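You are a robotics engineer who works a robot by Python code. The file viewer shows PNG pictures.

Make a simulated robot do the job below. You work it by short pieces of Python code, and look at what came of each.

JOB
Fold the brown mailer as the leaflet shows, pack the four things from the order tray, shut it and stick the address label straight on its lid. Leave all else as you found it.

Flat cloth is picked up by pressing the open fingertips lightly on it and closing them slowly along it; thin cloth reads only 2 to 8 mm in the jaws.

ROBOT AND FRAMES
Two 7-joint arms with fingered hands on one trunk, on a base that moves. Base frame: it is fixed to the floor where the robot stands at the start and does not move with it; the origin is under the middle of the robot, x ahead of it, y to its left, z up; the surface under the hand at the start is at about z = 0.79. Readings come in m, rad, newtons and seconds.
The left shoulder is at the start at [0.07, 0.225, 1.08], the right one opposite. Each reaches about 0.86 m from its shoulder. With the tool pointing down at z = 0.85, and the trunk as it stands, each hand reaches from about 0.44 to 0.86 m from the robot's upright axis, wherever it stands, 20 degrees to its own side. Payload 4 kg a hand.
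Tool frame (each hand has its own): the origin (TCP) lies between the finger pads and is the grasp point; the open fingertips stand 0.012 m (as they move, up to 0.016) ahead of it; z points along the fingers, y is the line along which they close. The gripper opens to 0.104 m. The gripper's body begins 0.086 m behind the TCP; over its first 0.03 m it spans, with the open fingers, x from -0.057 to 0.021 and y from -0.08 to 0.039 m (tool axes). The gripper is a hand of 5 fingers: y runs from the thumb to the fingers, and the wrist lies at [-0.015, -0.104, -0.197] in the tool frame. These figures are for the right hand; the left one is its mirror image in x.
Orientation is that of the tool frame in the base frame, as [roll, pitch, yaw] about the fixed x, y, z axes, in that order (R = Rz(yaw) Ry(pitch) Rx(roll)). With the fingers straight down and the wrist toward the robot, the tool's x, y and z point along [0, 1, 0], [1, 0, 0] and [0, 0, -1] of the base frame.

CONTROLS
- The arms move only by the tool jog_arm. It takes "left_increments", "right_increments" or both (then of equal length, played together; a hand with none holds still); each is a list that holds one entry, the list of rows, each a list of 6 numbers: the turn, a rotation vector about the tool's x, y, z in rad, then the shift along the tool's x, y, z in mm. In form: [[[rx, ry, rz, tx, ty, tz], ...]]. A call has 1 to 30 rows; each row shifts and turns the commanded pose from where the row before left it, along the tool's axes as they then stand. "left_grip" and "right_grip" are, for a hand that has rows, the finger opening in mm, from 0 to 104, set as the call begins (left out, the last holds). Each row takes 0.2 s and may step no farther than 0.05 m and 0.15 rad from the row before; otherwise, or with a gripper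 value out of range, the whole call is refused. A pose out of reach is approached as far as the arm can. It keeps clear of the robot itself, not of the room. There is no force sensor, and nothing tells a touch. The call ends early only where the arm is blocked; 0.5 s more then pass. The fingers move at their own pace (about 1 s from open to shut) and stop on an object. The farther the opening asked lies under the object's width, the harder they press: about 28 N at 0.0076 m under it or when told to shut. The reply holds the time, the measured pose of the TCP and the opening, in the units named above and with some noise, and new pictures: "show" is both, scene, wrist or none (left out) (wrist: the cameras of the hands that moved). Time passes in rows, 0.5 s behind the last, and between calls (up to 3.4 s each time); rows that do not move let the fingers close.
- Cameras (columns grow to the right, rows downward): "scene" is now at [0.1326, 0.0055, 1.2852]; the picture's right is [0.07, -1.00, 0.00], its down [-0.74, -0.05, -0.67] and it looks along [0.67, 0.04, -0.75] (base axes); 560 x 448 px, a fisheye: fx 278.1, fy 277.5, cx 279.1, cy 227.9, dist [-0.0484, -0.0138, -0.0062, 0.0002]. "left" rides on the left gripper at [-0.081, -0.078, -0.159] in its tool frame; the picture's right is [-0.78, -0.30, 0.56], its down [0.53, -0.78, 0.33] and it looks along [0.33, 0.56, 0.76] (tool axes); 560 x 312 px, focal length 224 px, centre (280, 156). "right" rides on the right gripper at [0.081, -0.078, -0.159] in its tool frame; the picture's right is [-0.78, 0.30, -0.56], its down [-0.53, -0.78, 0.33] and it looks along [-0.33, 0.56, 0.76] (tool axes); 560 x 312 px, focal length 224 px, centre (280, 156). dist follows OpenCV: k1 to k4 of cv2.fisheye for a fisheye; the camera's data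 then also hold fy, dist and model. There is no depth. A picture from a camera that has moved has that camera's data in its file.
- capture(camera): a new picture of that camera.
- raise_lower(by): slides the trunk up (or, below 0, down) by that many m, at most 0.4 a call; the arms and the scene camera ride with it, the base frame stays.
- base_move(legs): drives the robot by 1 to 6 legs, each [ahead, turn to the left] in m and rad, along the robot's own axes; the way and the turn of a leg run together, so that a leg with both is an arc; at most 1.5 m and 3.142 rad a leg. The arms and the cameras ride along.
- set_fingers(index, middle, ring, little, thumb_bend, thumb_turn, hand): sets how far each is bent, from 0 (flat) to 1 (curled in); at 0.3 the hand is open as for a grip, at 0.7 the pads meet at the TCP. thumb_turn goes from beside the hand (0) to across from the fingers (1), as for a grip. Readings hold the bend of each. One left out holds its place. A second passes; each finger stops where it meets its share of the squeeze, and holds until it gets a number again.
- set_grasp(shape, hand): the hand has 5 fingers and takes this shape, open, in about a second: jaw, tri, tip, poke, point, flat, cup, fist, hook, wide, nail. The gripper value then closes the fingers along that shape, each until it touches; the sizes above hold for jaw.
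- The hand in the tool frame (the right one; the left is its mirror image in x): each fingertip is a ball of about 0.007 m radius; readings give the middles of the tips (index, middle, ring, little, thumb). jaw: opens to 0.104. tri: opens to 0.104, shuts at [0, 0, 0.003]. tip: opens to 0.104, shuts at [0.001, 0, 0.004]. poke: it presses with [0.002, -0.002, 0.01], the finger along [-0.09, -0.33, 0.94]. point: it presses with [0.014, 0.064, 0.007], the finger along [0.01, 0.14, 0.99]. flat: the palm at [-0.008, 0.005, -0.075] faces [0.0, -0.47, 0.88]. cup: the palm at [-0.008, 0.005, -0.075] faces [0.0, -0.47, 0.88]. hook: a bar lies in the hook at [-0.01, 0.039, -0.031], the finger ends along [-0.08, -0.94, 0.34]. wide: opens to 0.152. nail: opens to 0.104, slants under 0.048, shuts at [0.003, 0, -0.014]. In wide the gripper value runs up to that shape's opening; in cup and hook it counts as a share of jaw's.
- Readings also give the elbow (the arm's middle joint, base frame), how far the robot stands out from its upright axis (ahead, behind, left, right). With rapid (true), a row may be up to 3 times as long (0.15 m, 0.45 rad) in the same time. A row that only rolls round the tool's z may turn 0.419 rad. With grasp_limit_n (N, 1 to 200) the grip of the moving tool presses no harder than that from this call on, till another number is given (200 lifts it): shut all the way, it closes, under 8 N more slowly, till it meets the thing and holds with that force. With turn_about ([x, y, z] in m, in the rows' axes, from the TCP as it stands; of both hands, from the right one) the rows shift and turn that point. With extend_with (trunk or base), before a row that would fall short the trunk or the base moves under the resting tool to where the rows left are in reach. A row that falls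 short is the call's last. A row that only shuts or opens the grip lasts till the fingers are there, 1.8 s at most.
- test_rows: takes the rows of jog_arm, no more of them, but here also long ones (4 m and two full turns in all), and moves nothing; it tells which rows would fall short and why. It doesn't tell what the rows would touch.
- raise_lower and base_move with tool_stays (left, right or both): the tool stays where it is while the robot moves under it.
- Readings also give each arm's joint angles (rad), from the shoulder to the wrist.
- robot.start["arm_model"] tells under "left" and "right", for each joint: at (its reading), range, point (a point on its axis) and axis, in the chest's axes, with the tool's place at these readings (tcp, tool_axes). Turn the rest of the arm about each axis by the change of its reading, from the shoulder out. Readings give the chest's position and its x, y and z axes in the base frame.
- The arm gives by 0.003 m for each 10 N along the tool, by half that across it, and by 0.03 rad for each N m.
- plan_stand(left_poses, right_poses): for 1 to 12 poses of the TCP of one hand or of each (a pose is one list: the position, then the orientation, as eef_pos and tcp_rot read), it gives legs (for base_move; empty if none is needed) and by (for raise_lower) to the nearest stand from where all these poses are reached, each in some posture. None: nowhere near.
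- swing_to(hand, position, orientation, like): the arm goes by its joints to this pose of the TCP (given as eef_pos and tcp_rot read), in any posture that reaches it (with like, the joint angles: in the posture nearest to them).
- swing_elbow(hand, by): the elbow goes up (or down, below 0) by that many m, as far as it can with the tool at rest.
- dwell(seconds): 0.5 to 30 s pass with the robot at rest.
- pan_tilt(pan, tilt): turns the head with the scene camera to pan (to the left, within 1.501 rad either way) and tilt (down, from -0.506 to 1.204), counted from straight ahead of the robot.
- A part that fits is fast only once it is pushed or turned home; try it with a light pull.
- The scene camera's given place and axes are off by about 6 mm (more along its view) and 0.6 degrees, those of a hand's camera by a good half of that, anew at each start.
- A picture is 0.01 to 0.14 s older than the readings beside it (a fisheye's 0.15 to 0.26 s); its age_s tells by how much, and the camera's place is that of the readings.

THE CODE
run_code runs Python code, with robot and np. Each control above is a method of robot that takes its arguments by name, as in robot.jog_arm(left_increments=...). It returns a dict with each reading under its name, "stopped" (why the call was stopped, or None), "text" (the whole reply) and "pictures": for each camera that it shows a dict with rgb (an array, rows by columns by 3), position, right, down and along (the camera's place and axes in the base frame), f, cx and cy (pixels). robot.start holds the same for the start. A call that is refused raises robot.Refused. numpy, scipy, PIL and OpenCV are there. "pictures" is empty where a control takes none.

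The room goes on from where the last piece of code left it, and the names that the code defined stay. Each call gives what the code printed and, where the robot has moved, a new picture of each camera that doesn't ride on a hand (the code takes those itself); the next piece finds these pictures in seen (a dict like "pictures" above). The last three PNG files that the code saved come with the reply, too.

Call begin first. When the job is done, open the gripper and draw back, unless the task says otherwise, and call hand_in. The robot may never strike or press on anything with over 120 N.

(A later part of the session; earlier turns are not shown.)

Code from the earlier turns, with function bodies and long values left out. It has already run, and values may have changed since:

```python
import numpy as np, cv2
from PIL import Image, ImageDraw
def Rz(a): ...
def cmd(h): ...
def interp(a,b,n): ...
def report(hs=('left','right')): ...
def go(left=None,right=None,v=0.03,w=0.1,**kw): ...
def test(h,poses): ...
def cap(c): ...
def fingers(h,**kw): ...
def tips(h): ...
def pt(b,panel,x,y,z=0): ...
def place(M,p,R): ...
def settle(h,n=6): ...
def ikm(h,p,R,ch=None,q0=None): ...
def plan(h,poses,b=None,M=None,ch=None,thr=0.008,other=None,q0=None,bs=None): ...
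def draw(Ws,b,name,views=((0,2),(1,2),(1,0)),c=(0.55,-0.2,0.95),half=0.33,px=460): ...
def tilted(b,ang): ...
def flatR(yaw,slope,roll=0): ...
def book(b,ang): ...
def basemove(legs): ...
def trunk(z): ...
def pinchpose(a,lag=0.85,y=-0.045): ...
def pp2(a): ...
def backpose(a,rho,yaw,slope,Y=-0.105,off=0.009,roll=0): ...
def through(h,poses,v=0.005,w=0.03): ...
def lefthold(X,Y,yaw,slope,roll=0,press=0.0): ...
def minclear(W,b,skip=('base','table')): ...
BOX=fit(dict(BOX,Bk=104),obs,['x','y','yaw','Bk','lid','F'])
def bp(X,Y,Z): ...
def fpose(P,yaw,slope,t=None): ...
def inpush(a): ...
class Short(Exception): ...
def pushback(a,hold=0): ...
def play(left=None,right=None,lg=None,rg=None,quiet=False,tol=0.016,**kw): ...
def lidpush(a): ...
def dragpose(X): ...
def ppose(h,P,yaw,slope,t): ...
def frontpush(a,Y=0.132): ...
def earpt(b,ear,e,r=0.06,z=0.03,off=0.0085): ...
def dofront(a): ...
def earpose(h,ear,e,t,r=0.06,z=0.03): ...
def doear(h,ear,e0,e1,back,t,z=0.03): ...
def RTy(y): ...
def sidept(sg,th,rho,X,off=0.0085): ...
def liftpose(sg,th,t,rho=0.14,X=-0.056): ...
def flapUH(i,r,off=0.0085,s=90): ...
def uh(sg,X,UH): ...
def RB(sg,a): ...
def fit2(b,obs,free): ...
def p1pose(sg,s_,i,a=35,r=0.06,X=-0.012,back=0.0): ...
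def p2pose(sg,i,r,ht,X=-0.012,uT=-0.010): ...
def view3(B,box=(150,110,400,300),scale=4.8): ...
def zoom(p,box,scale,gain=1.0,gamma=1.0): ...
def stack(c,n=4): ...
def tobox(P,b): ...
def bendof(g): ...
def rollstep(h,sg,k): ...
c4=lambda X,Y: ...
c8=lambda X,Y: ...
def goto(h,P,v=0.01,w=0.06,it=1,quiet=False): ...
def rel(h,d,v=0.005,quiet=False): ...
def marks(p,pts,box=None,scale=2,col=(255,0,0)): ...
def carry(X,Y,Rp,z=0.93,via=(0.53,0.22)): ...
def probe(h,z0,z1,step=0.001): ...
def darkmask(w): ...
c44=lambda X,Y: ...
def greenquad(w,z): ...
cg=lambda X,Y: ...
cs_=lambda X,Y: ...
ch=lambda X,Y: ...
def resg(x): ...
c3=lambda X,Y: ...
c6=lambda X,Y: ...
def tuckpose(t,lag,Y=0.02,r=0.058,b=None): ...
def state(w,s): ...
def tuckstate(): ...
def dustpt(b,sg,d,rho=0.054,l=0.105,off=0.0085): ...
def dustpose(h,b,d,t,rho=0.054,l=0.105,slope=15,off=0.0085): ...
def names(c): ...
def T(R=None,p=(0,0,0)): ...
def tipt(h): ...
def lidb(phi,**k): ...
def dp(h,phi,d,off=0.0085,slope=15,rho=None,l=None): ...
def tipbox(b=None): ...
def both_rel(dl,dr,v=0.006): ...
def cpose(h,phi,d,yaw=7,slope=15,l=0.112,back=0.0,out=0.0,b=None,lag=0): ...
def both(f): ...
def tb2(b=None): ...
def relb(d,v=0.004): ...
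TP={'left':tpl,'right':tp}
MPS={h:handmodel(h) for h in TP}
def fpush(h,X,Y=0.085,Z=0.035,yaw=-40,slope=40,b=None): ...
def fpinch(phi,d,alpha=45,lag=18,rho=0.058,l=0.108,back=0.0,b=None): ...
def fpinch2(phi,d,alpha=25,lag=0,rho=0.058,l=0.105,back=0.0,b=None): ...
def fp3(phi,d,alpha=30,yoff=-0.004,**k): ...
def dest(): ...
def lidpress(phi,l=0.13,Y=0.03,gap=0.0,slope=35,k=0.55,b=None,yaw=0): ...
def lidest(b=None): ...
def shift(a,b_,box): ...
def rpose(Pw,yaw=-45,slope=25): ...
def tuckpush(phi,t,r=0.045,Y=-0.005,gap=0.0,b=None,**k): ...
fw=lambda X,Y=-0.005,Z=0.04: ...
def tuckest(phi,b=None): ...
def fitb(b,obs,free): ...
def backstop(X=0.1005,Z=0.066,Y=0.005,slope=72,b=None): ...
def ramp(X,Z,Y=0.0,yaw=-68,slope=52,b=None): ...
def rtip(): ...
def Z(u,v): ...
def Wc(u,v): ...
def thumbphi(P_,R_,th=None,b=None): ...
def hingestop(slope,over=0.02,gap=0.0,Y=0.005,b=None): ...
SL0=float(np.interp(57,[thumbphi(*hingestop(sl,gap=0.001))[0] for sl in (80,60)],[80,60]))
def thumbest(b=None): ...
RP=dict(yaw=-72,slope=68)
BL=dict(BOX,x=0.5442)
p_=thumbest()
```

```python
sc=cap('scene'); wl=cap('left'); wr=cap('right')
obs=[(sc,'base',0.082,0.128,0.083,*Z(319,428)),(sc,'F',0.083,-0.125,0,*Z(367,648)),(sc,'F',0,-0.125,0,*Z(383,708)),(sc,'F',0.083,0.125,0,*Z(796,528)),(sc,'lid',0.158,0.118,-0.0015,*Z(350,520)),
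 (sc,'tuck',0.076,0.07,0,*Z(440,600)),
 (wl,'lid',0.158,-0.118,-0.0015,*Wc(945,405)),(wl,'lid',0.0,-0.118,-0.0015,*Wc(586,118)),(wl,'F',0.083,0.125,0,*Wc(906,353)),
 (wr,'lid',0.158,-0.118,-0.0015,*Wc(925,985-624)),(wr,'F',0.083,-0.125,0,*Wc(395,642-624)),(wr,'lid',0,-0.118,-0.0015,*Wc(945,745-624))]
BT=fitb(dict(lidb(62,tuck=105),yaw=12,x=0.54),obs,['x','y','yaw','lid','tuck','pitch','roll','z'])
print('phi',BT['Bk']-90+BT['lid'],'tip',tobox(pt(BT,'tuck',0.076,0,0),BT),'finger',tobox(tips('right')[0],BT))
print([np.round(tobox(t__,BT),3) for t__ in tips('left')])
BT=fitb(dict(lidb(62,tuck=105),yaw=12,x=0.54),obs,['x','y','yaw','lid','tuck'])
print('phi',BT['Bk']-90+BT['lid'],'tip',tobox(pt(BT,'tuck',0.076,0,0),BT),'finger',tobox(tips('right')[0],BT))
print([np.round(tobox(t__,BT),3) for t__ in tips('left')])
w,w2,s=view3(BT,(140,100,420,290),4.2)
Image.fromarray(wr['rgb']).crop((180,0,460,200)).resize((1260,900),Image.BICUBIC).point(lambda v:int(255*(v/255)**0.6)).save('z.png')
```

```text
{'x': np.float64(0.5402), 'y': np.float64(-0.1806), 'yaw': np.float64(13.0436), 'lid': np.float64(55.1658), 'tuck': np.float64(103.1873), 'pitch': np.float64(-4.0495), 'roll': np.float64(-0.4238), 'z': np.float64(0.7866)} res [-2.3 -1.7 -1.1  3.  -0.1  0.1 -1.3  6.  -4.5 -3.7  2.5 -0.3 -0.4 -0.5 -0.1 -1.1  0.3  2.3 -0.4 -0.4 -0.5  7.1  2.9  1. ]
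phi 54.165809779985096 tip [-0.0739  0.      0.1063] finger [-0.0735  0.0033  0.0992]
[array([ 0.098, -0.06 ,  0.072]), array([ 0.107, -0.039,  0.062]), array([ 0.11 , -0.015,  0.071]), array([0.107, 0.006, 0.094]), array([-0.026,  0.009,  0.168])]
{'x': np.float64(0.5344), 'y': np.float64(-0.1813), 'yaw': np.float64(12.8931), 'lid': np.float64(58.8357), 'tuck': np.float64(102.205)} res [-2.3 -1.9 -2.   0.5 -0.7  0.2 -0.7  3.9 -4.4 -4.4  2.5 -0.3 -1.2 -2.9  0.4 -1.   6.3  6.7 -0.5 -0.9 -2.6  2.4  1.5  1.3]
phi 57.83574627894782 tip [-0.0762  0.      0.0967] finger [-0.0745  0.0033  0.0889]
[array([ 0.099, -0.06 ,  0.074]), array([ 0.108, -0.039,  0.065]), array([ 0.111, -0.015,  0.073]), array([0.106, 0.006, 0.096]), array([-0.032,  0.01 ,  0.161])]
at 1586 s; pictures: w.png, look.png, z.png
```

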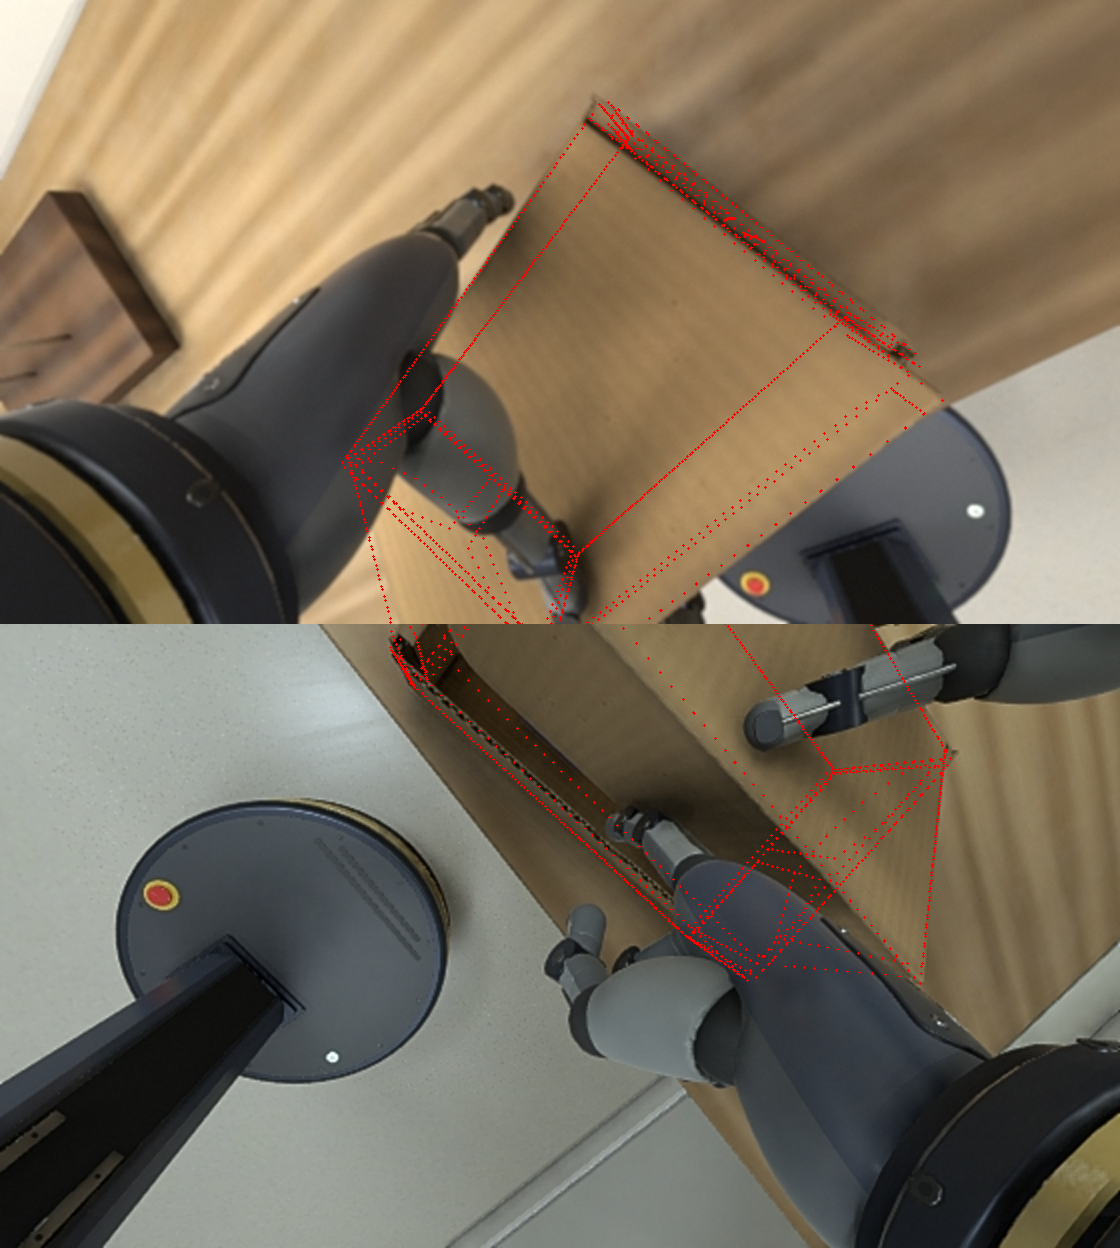

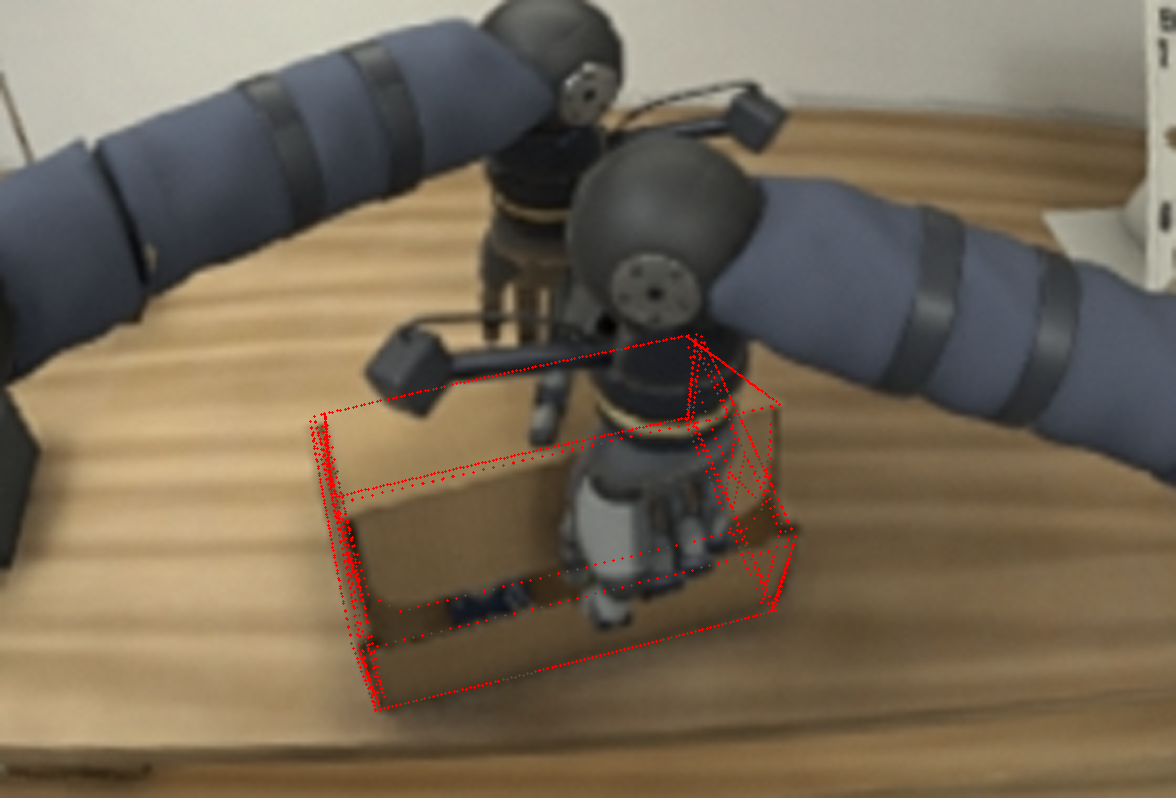

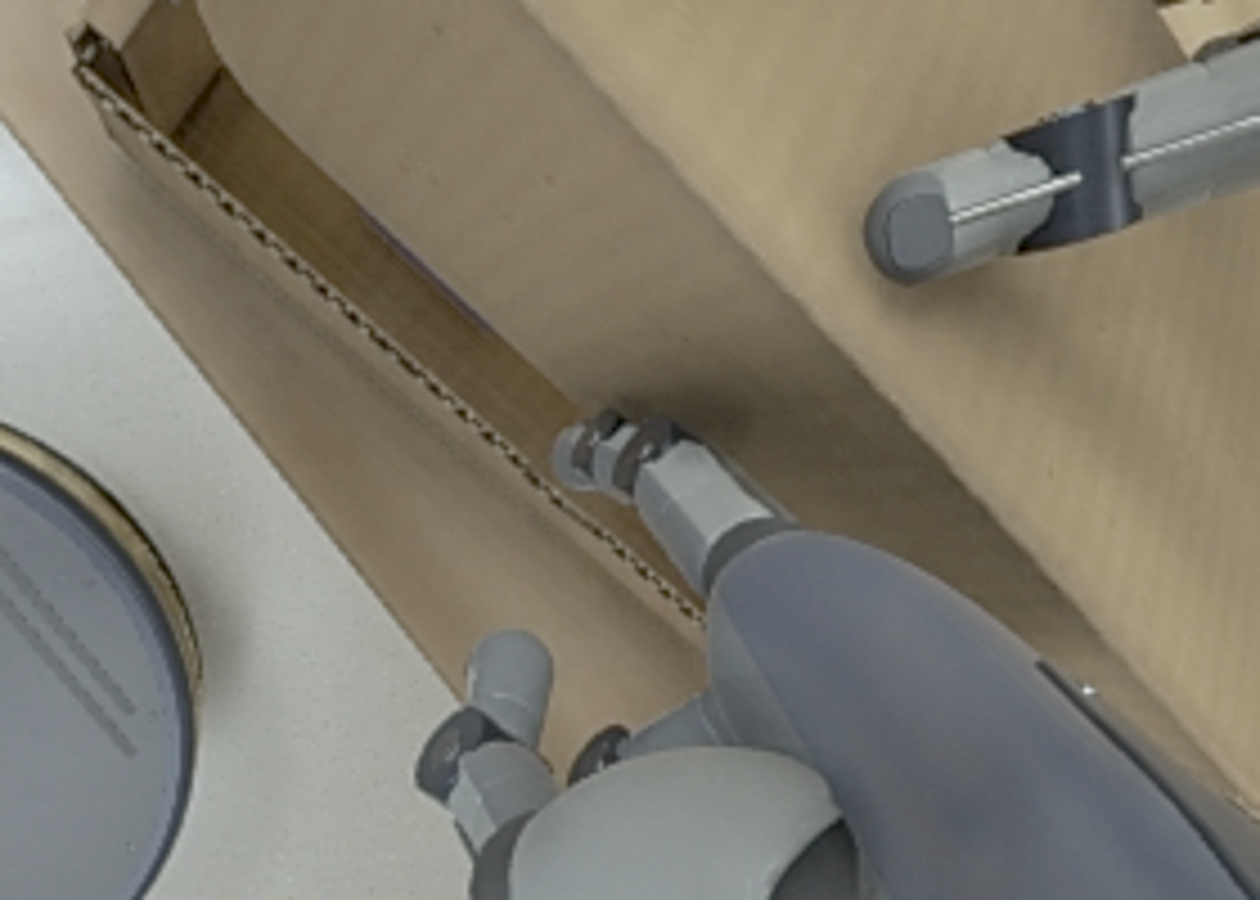

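```python
B13=dict(BT)
P_,R_=cmd('right'); tipc=P_+R_@TP['right']; want=pt(B13,'base',-0.084,0.003,0.095); print(tipc,want,tips('right')[0])
d_=want-tipc
for f_ in (0.35,0.7,1.0):
    go(right=(P_+f_*d_,R_),v=0.0015)
    print('finger',np.round(tobox(tips('right')[0],B13),4),'thumb',np.round(tobox(tips('left')[4],B13),4))
BT=dict(B13,lid=69,tuck=100)
w,w2,s=view3(BT,(140,100,420,290),4.2)
Image.fromarray(w2['rgb']).crop((180,0,460,200)).resize((1260,900),Image.BICUBIC).point(lambda v:int(255*(v/255)**0.6)).save('z.png')
```

```text
[ 0.468  -0.1942  0.8875] [ 0.4518 -0.1971  0.8865] [ 0.461  -0.1948  0.8804]
right p [ 0.378  -0.2344  0.9298] err mm [-2.  -2.7 -0.3] deg [-0.8  1.6  0.1] w 0.043 q [ 1.16  0.39 -1.36  1.86  1.28 -1.76  1.07]
finger [-0.0898  0.001   0.0917] thumb [-0.0319  0.0075  0.158 ]
right p [ 0.3719 -0.2365  0.9264] err mm [-2.4 -3.7 -3.3] deg [-1.2  2.   0.1] w 0.0508 q [ 1.15  0.4  -1.36  1.87  1.29 -1.77  1.08]
finger [-0.0841  0.0027  0.0878] thumb [-0.0297  0.0087  0.159 ]
right p [ 0.3666 -0.2367  0.9264] err mm [-2.9 -3.  -3. ] deg [-1.   1.5 -0.1] w 0.0492 q [ 1.15  0.4  -1.36  1.89  1.28 -1.77  1.1 ]
finger [-0.0923  0.0012  0.0885] thumb [-0.0303  0.0082  0.1559]
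at 1590 s; pictures: scene, w.png, look.png, z.png
```

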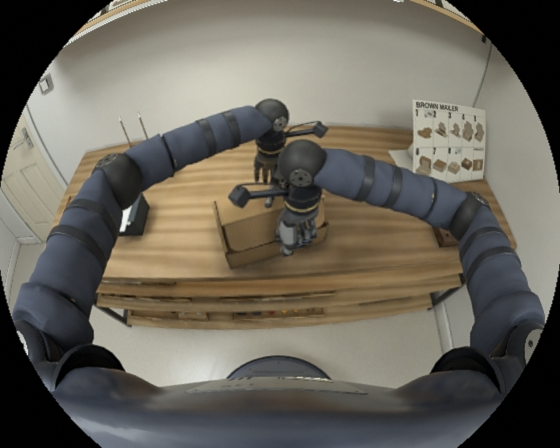

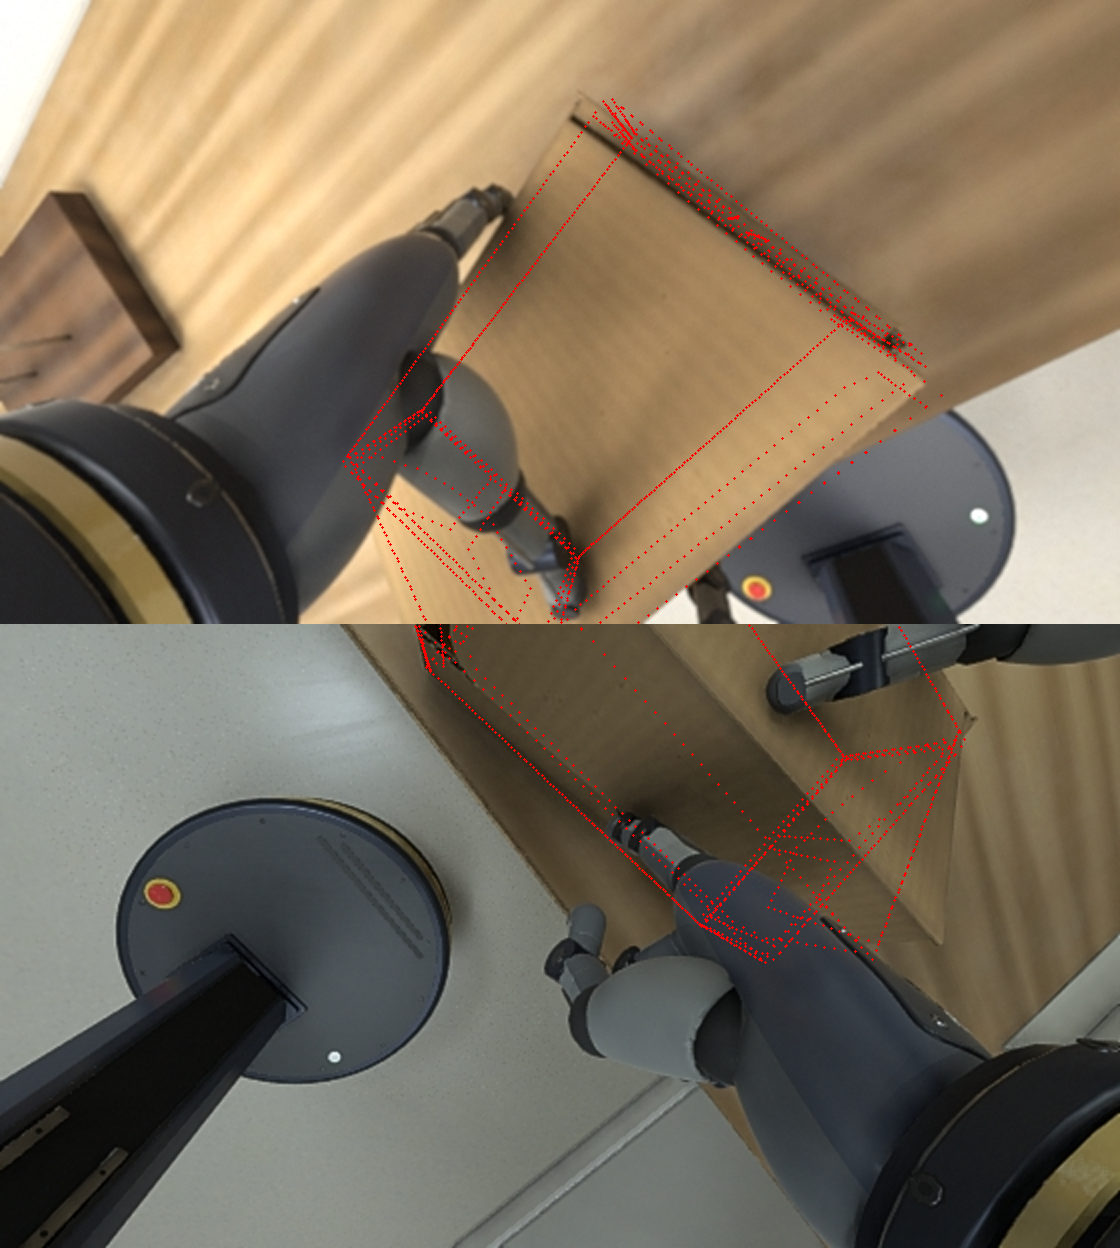

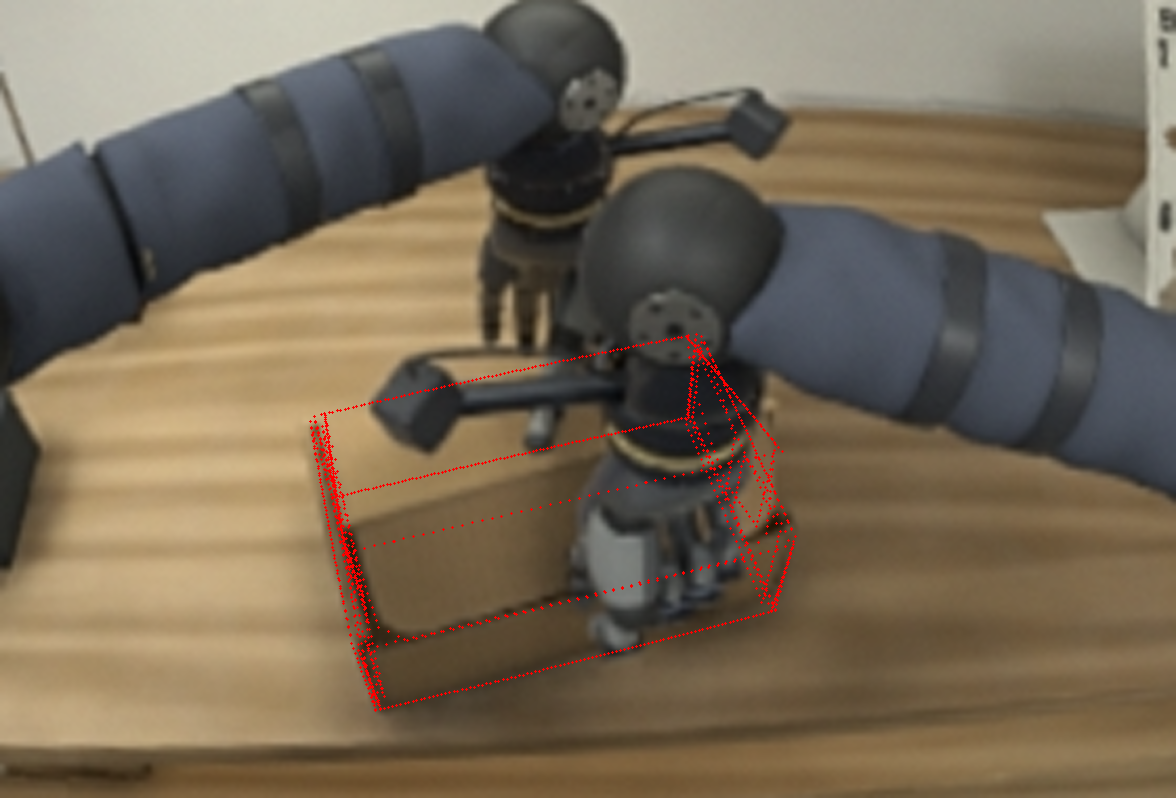

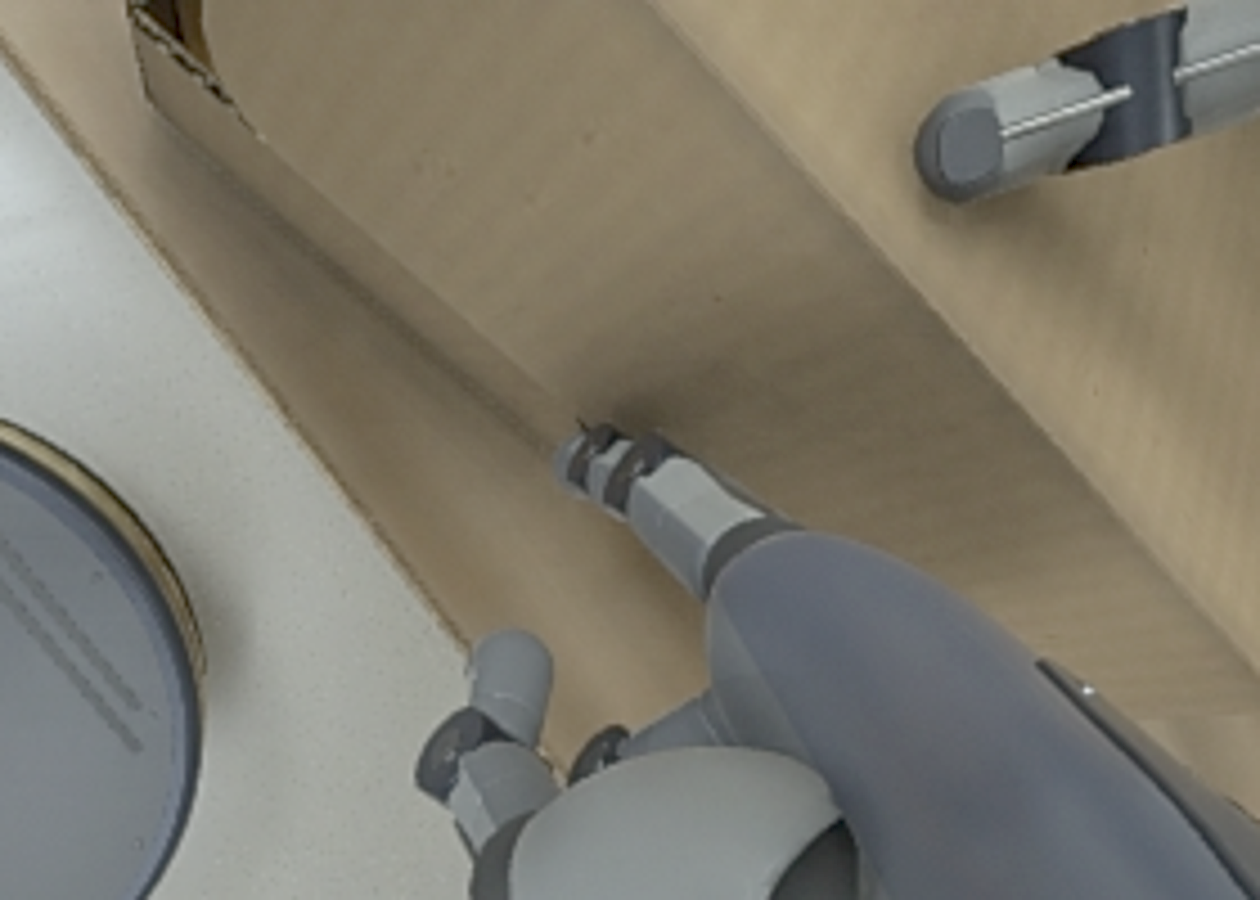

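```python
play(left=[hingestop(sl,over=0.02,gap=0.004,b=BL) for sl in np.linspace(63.5,79,12)[1:]],quiet=True)
report()
P_,R_=cmd('right'); u_=Rz(13)@np.array([-1.0,0,0])
go(right=(P_+np.array([0,0,0.012])+u_*0.002,R_),v=0.002)
go(right=(P_+np.array([0,0,0.012])+u_*0.042,R_),v=0.003)
print('finger',np.round(tobox(tips('right')[0],B13),4),'thumb',np.round(tobox(tips('left')[4],B13),4))
BT=dict(B13,lid=56,tuck=72,yaw=14,x=0.535,y=-0.179)
w,w2,s=view3(BT,(140,100,420,290),4.2)
```

```text
left p [ 0.5609 -0.2034  0.9176] err mm [ 0.7 -0.3 -0.2] deg [-0.  -0.3 -0.1] w 0.1457 q [ 1.34 -0.02 -1.43  0.67  1.47 -1.66  0.71]
right p [ 0.37   -0.2346  0.9312] err mm [ 0.5 -0.9  1.8] deg [-0.1  0.   0.2] w 0.051 q [ 1.15  0.41 -1.35  1.91  1.26 -1.76  1.1 ]
right p [ 0.3683 -0.2353  0.9413] err mm [ 0.8 -1.2 -0.1] deg [-0.1  0.   0.2] w 0.0473 q [ 1.17  0.41 -1.34  1.93  1.29 -1.78  1.12]
right p [ 0.33   -0.243   0.9422] err mm [1.5 0.1 0.8] deg [-0.1 -0.1  0.1] w 0.0509 q [ 1.21  0.47 -1.42  2.08  1.32 -1.73  1.23]
finger [-0.1235  0.0028  0.1083] thumb [0.0039 0.0174 0.1729]
at 1598 s; pictures: scene, w.png, look.png
```

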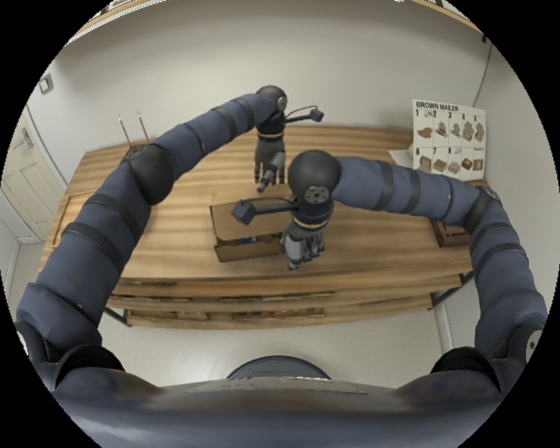

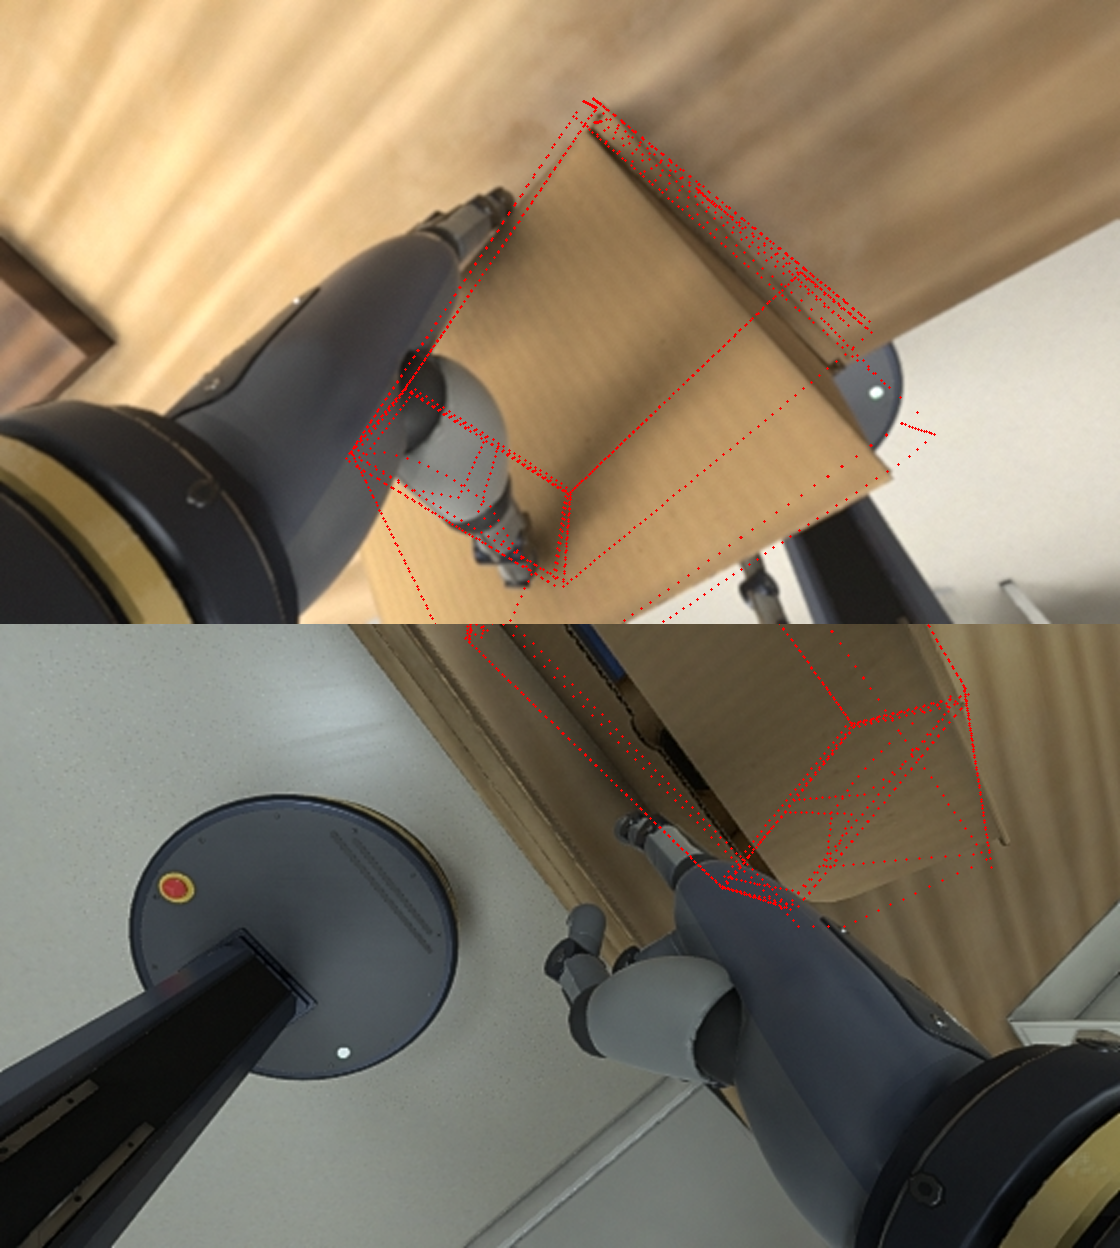

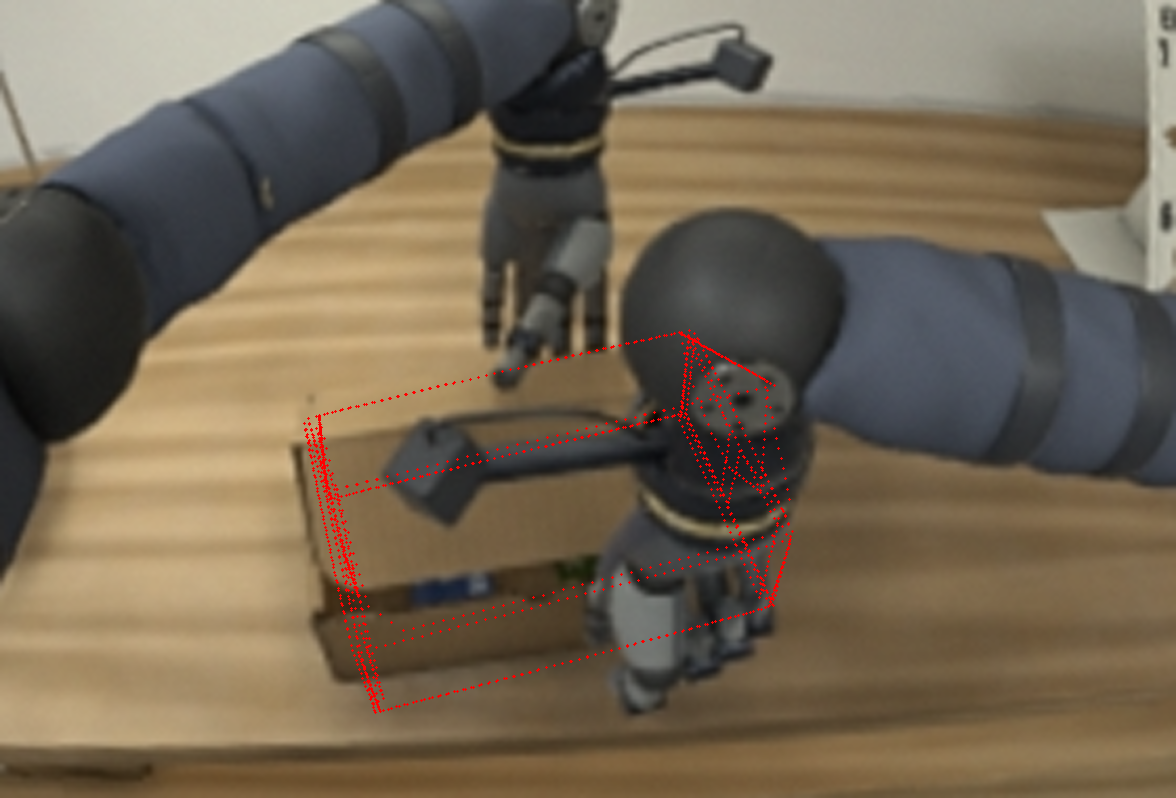

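```python
rel('left',(-0.002,0.0,0.045),0.006)
fingers('left',thumb_bend=0.33,thumb_turn=0.8); fingers('left',thumb_turn=1.0); settle('left'); print(np.round(tipt('left')[4],4))
BOX.update(x=0.541,y=-0.167,yaw=5.5,lid=52-(BOX['Bk']-90),tuck=80)
ps=[ppose('right',pt(BOX,'base',-0.135,-0.05,0.13),-60,50,TP['right']),ppose('right',pt(BOX,'base',-0.125,-0.075,0.15),-40,28,TP['right'])]
t1=test('right',ps); print(t1[:100])
if t1.startswith('every'): play(right=through('right',ps,0.008,0.06),quiet=True)
report()
w,w2,s=view3(BOX,(140,100,420,290),4.2)
```

```text
left p [ 0.5587 -0.2036  0.9615] err mm [ 0.5 -0.5 -1.3] deg [ 0.   0.1 -0.1] w 0.1444 q [ 1.42  0.01 -1.44  0.75  1.55 -1.72  0.76]
[-0.0006 -0.0564  0.0028]
every row is in reach
right fingertips at the last pose, as now bent (base frame): [[0.424, -0.254, 
left p [ 0.5586 -0.2041  0.9615] err mm [ 0.4 -1.  -1.3] deg [ 0.   0.1 -0.1] w 0.1399 q [ 1.42  0.01 -1.45  0.74  1.54 -1.72  0.75]
right p [ 0.3791 -0.3392  0.9187] err mm [-0.2  0.3  1.7] deg [ 0.  -0.2  0. ] w 0.0511 q [ 1.05  1.15 -1.43  2.32  1.06 -0.83  0.21]
at 1607 s; pictures: scene, w.png, look.png
```

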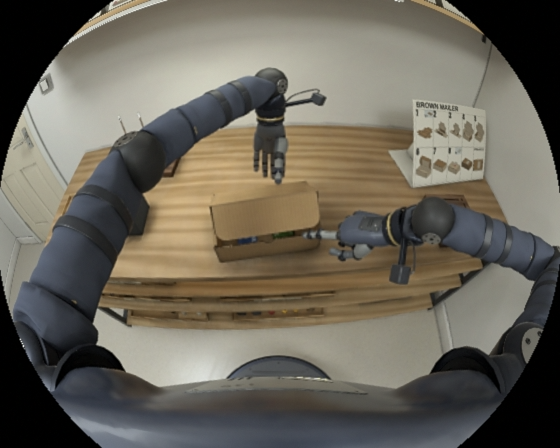

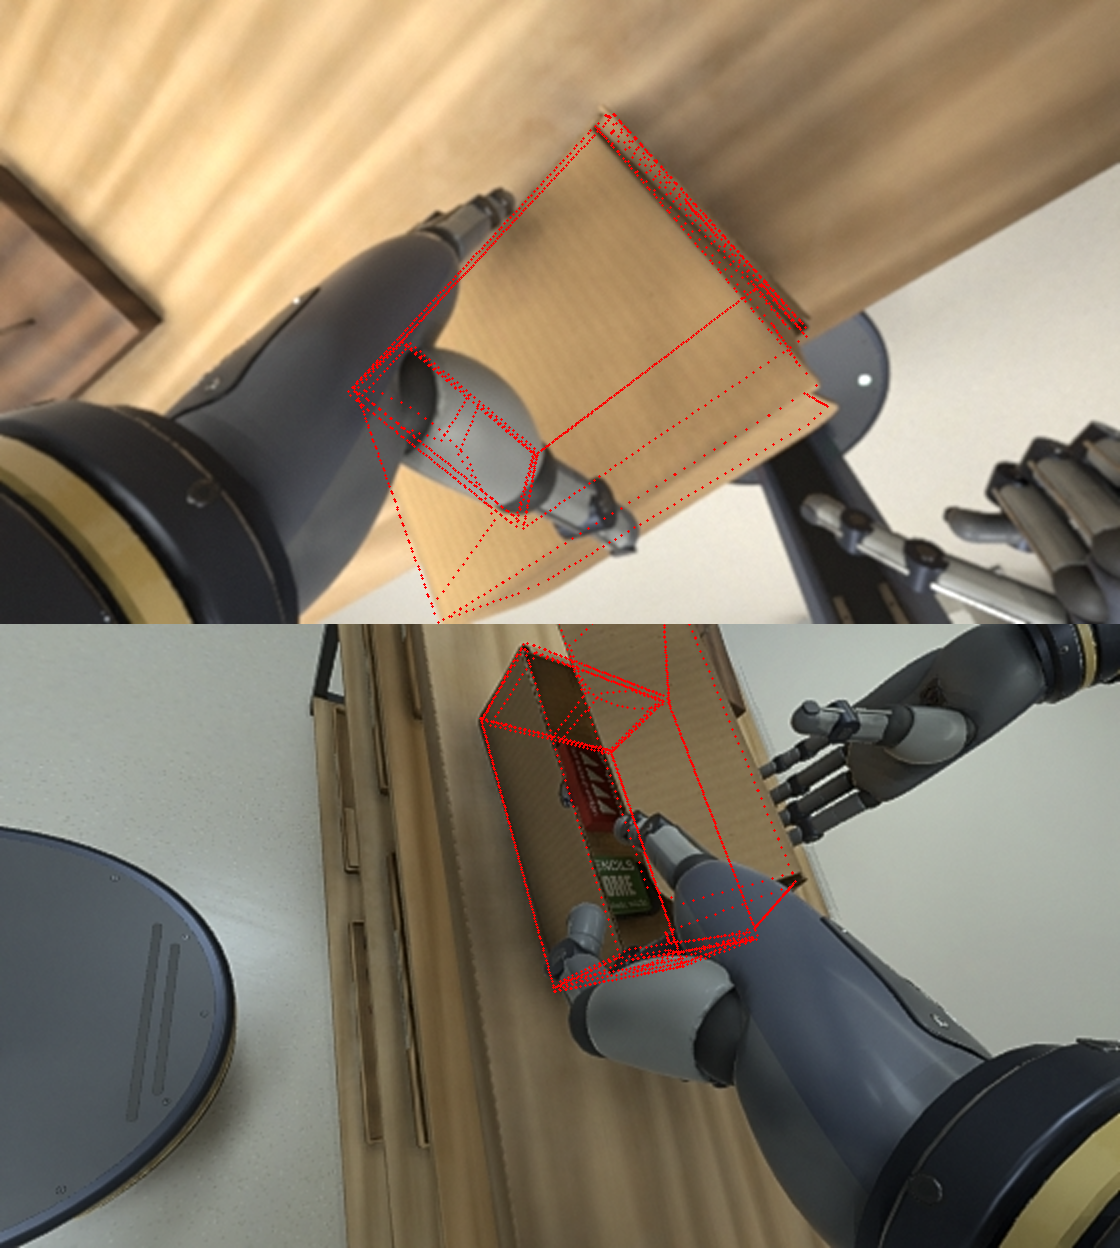

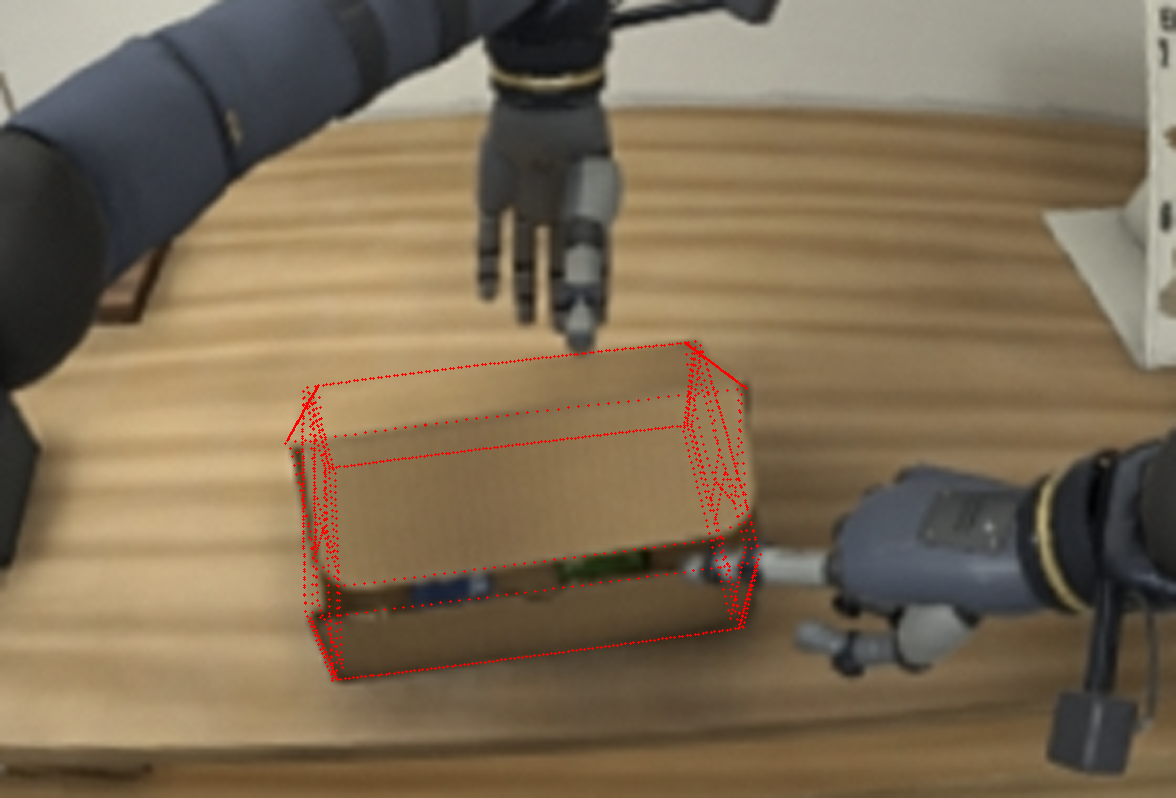

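```python
BOX.update(y=-0.168,tuck=79)
tfl=tipt('left'); tmid=(tfl[0]+tfl[2])/2
SL0=79; print(thumbphi(*hingestop(SL0,over=0.018,gap=0.0)))
pl=[hingestop(SL0,over=-0.012,gap=0.006),hingestop(SL0,over=0.018,gap=0.003),hingestop(SL0,over=0.018,gap=-0.001)]
fingers('right',index=0.0); settle('right'); print(tipt('right')[0])
TP['right']=np.array([0.0115,0.098,-0.027])
KR=dict(yaw=-58,slope=22)
pr=[tuckpush(55,79,r=0.052,Y=-0.03,gap=0.03,**KR),tuckpush(55,79,r=0.052,Y=0.0,gap=0.008,**KR)]
n=10
pp=[tuckpush(p_,t_,r=0.052,Y=0.0,**KR) for p_,t_ in zip(np.linspace(55,56,n),np.linspace(79,96,n))]
t1=test('left',pl); t2=test('right',pr+pp+[tuckpush(56,105,r=0.052,Y=0,**KR)]); print(t1[:100],t2[:100])
plan('right',interp(cmd('right'),pr[0],2)+pr[1:],b=BOX,M=MPS['right'],thr=0.015)
if t1.startswith('every') and t2.startswith('every'):
    play(left=through('left',pl,0.004,0.04),quiet=True); thumbest()
    play(right=through('right',pr,0.005,0.05),quiet=True)
    play(right=pp,quiet=True)
report(); p_=thumbest(); t_=tuckest(57)
w,w2,s=view3(lidb(57,tuck=t_),(140,100,420,290),4.2)
```

```text
(55.3, 0.138, -0.007)
[ 0.0119  0.0965 -0.0255]
every row is in reach
left fingertips at the last pose, as now bent (base frame): [[0.633, -0.177, 0 every row is in reach
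right fingertips at the last pose, as now bent (base frame): [[0.468, -0.176, 
0 [ 0.373 -0.307  0.919] ik 0.0 [ 0.97  1.06 -1.41  2.4   0.74 -0.93  0.59] []
1 [ 0.366 -0.275  0.921] ik 0.0 [ 0.88  0.94 -1.39  2.47  0.46 -1.12  0.88] []
2 [ 0.379 -0.244  0.905] ik 0.0 [ 0.87  0.8  -1.41  2.38  0.41 -1.16  0.9 ] [(0.8, 'indextip', 'tuck'), (8.7, 'index', 'tuck')]
thumb phi,l,Y (56.0, 0.14, -0.019) tool [[0.0108, 0.1055, -0.0191], [-0.0128, -0.0573, 0.0017]]
left p [ 0.5511 -0.1729  0.9174] err mm [-2.   0.1 -1.4] deg [ 0.3 -0.2 -0.3] w 0.1411 q [ 1.32  0.15 -1.44  0.9   1.51 -1.65  0.89]
right p [ 0.394  -0.2414  0.8869] err mm [0.2 1.  2.1] deg [ 0.2 -0.8  0.4] w 0.0476 q [ 0.83  0.79 -1.4   2.31  0.38 -1.09  0.86]
thumb phi,l,Y (56.8, 0.139, -0.006) tool [[0.0108, 0.1055, -0.0191], [-0.0, -0.0558, 0.0031]]
right tip [-0.0845 -0.001   0.1249] t~ 93.4 r~ 0.057 tool [ 0.0118  0.0921 -0.0189]
at 1621 s; pictures: scene, w.png, look.png
```

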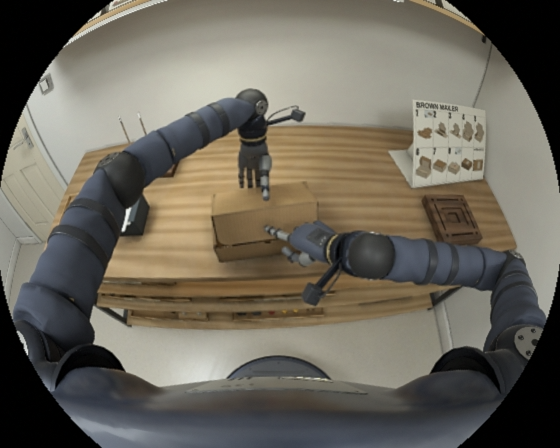

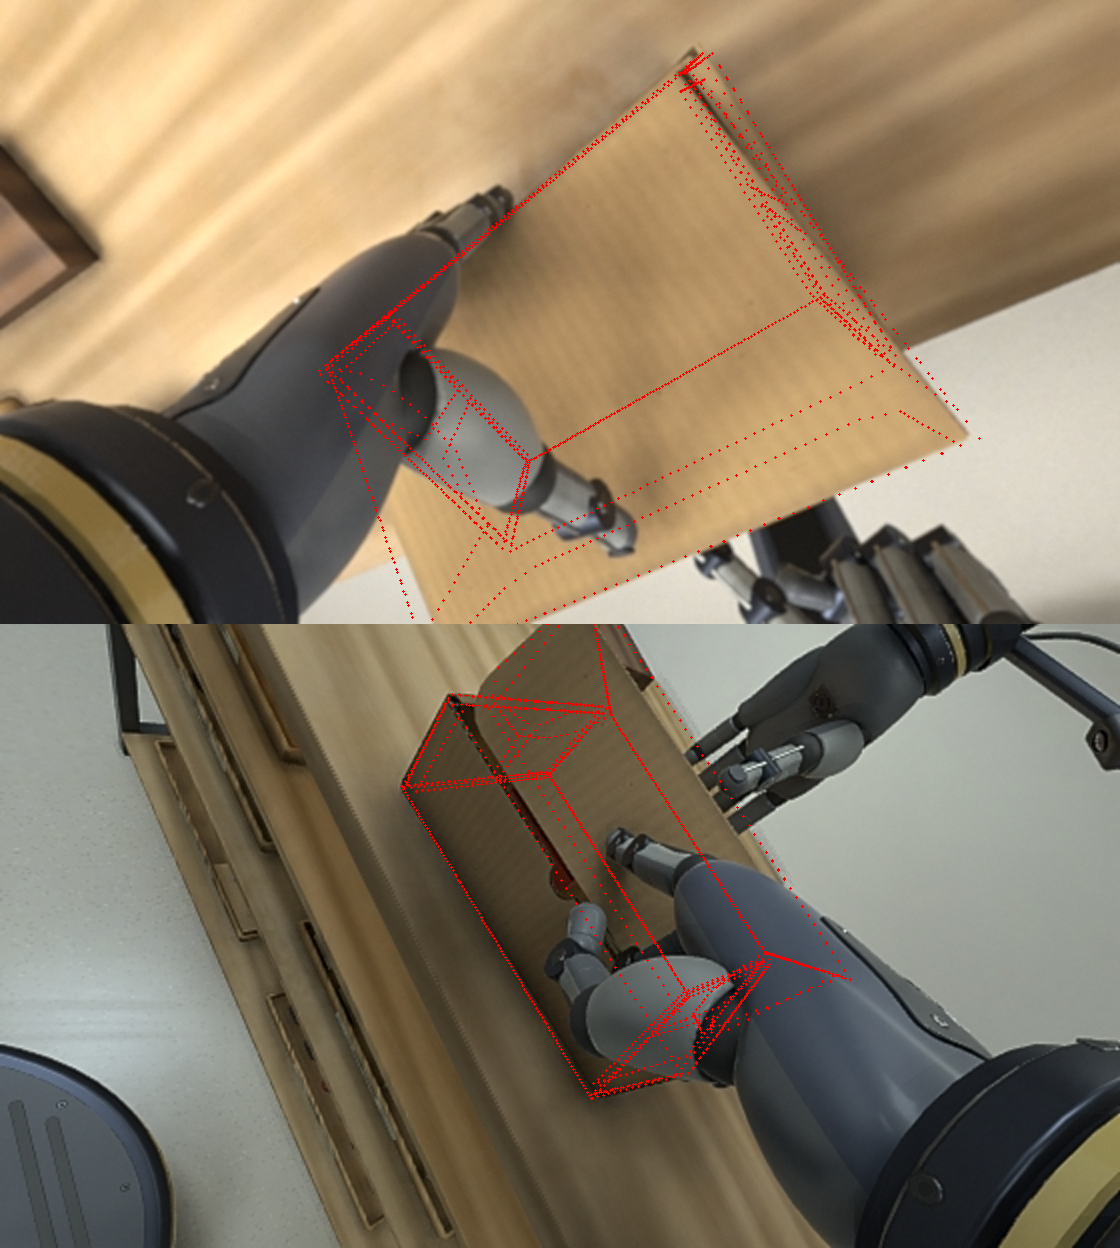

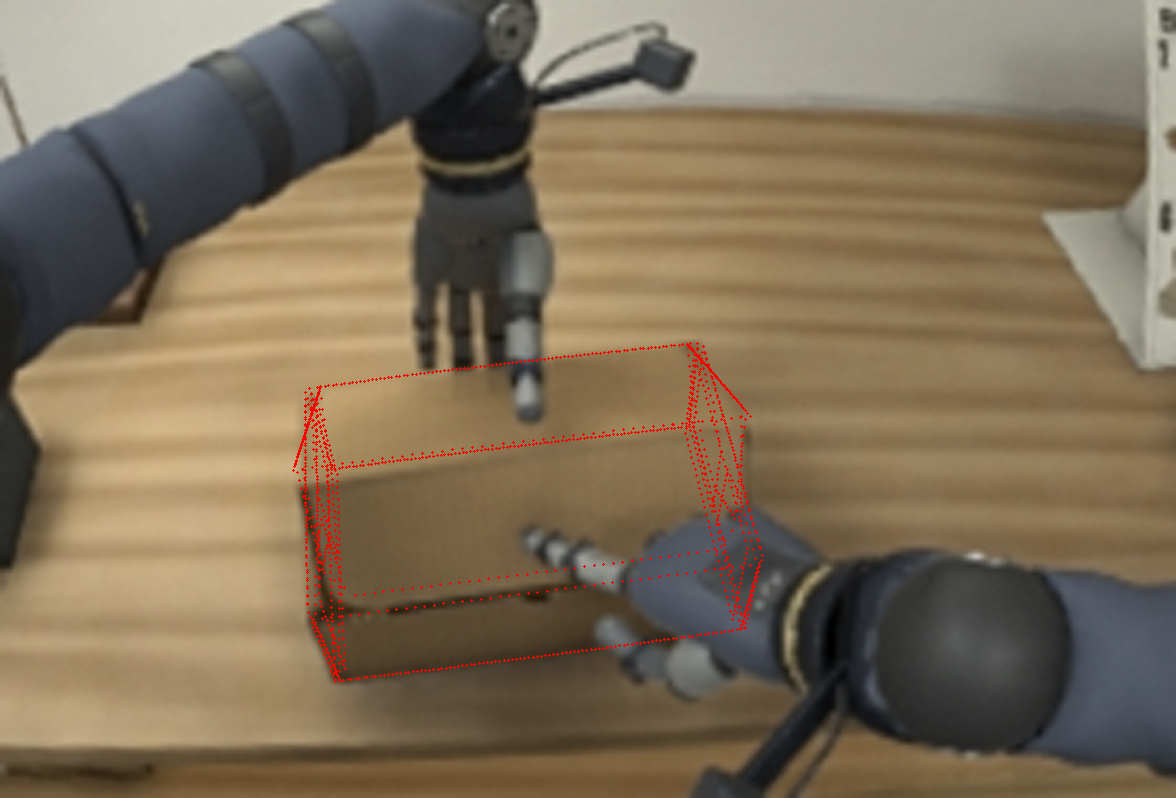

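```python
def rrel(dx,dz,v=0.0015):
    P_,R_=cmd('right'); go(right=(P_+Rz(BOX['yaw'])@np.array([dx,0,dz]),R_),v=v)
rrel(0.014,0.002)
t_=tuckest(60); thumbest()
w,w2,s=view3(lidb(60,tuck=t_),(140,100,420,290),4.2)
Image.fromarray(w2['rgb']).crop((180,0,460,200)).resize((1260,900),Image.BICUBIC).point(lambda v:int(255*(v/255)**0.6)).save('z.png')
```

```text
right p [ 0.4071 -0.2398  0.89  ] err mm [-0.7  1.2  3.2] deg [ 0.1 -0.9  0.8] w 0.048 q [ 0.85  0.78 -1.4   2.27  0.42 -1.08  0.84]
right tip [-0.0698 -0.0004  0.1298] t~ 107.0 r~ 0.037 tool [ 0.0106  0.0938 -0.0204]
thumb phi,l,Y (56.5, 0.14, -0.004) tool [[0.0108, 0.1055, -0.0191], [0.0014, -0.0568, 0.003]]
at 1624 s; pictures: scene, w.png, look.png, z.png
```

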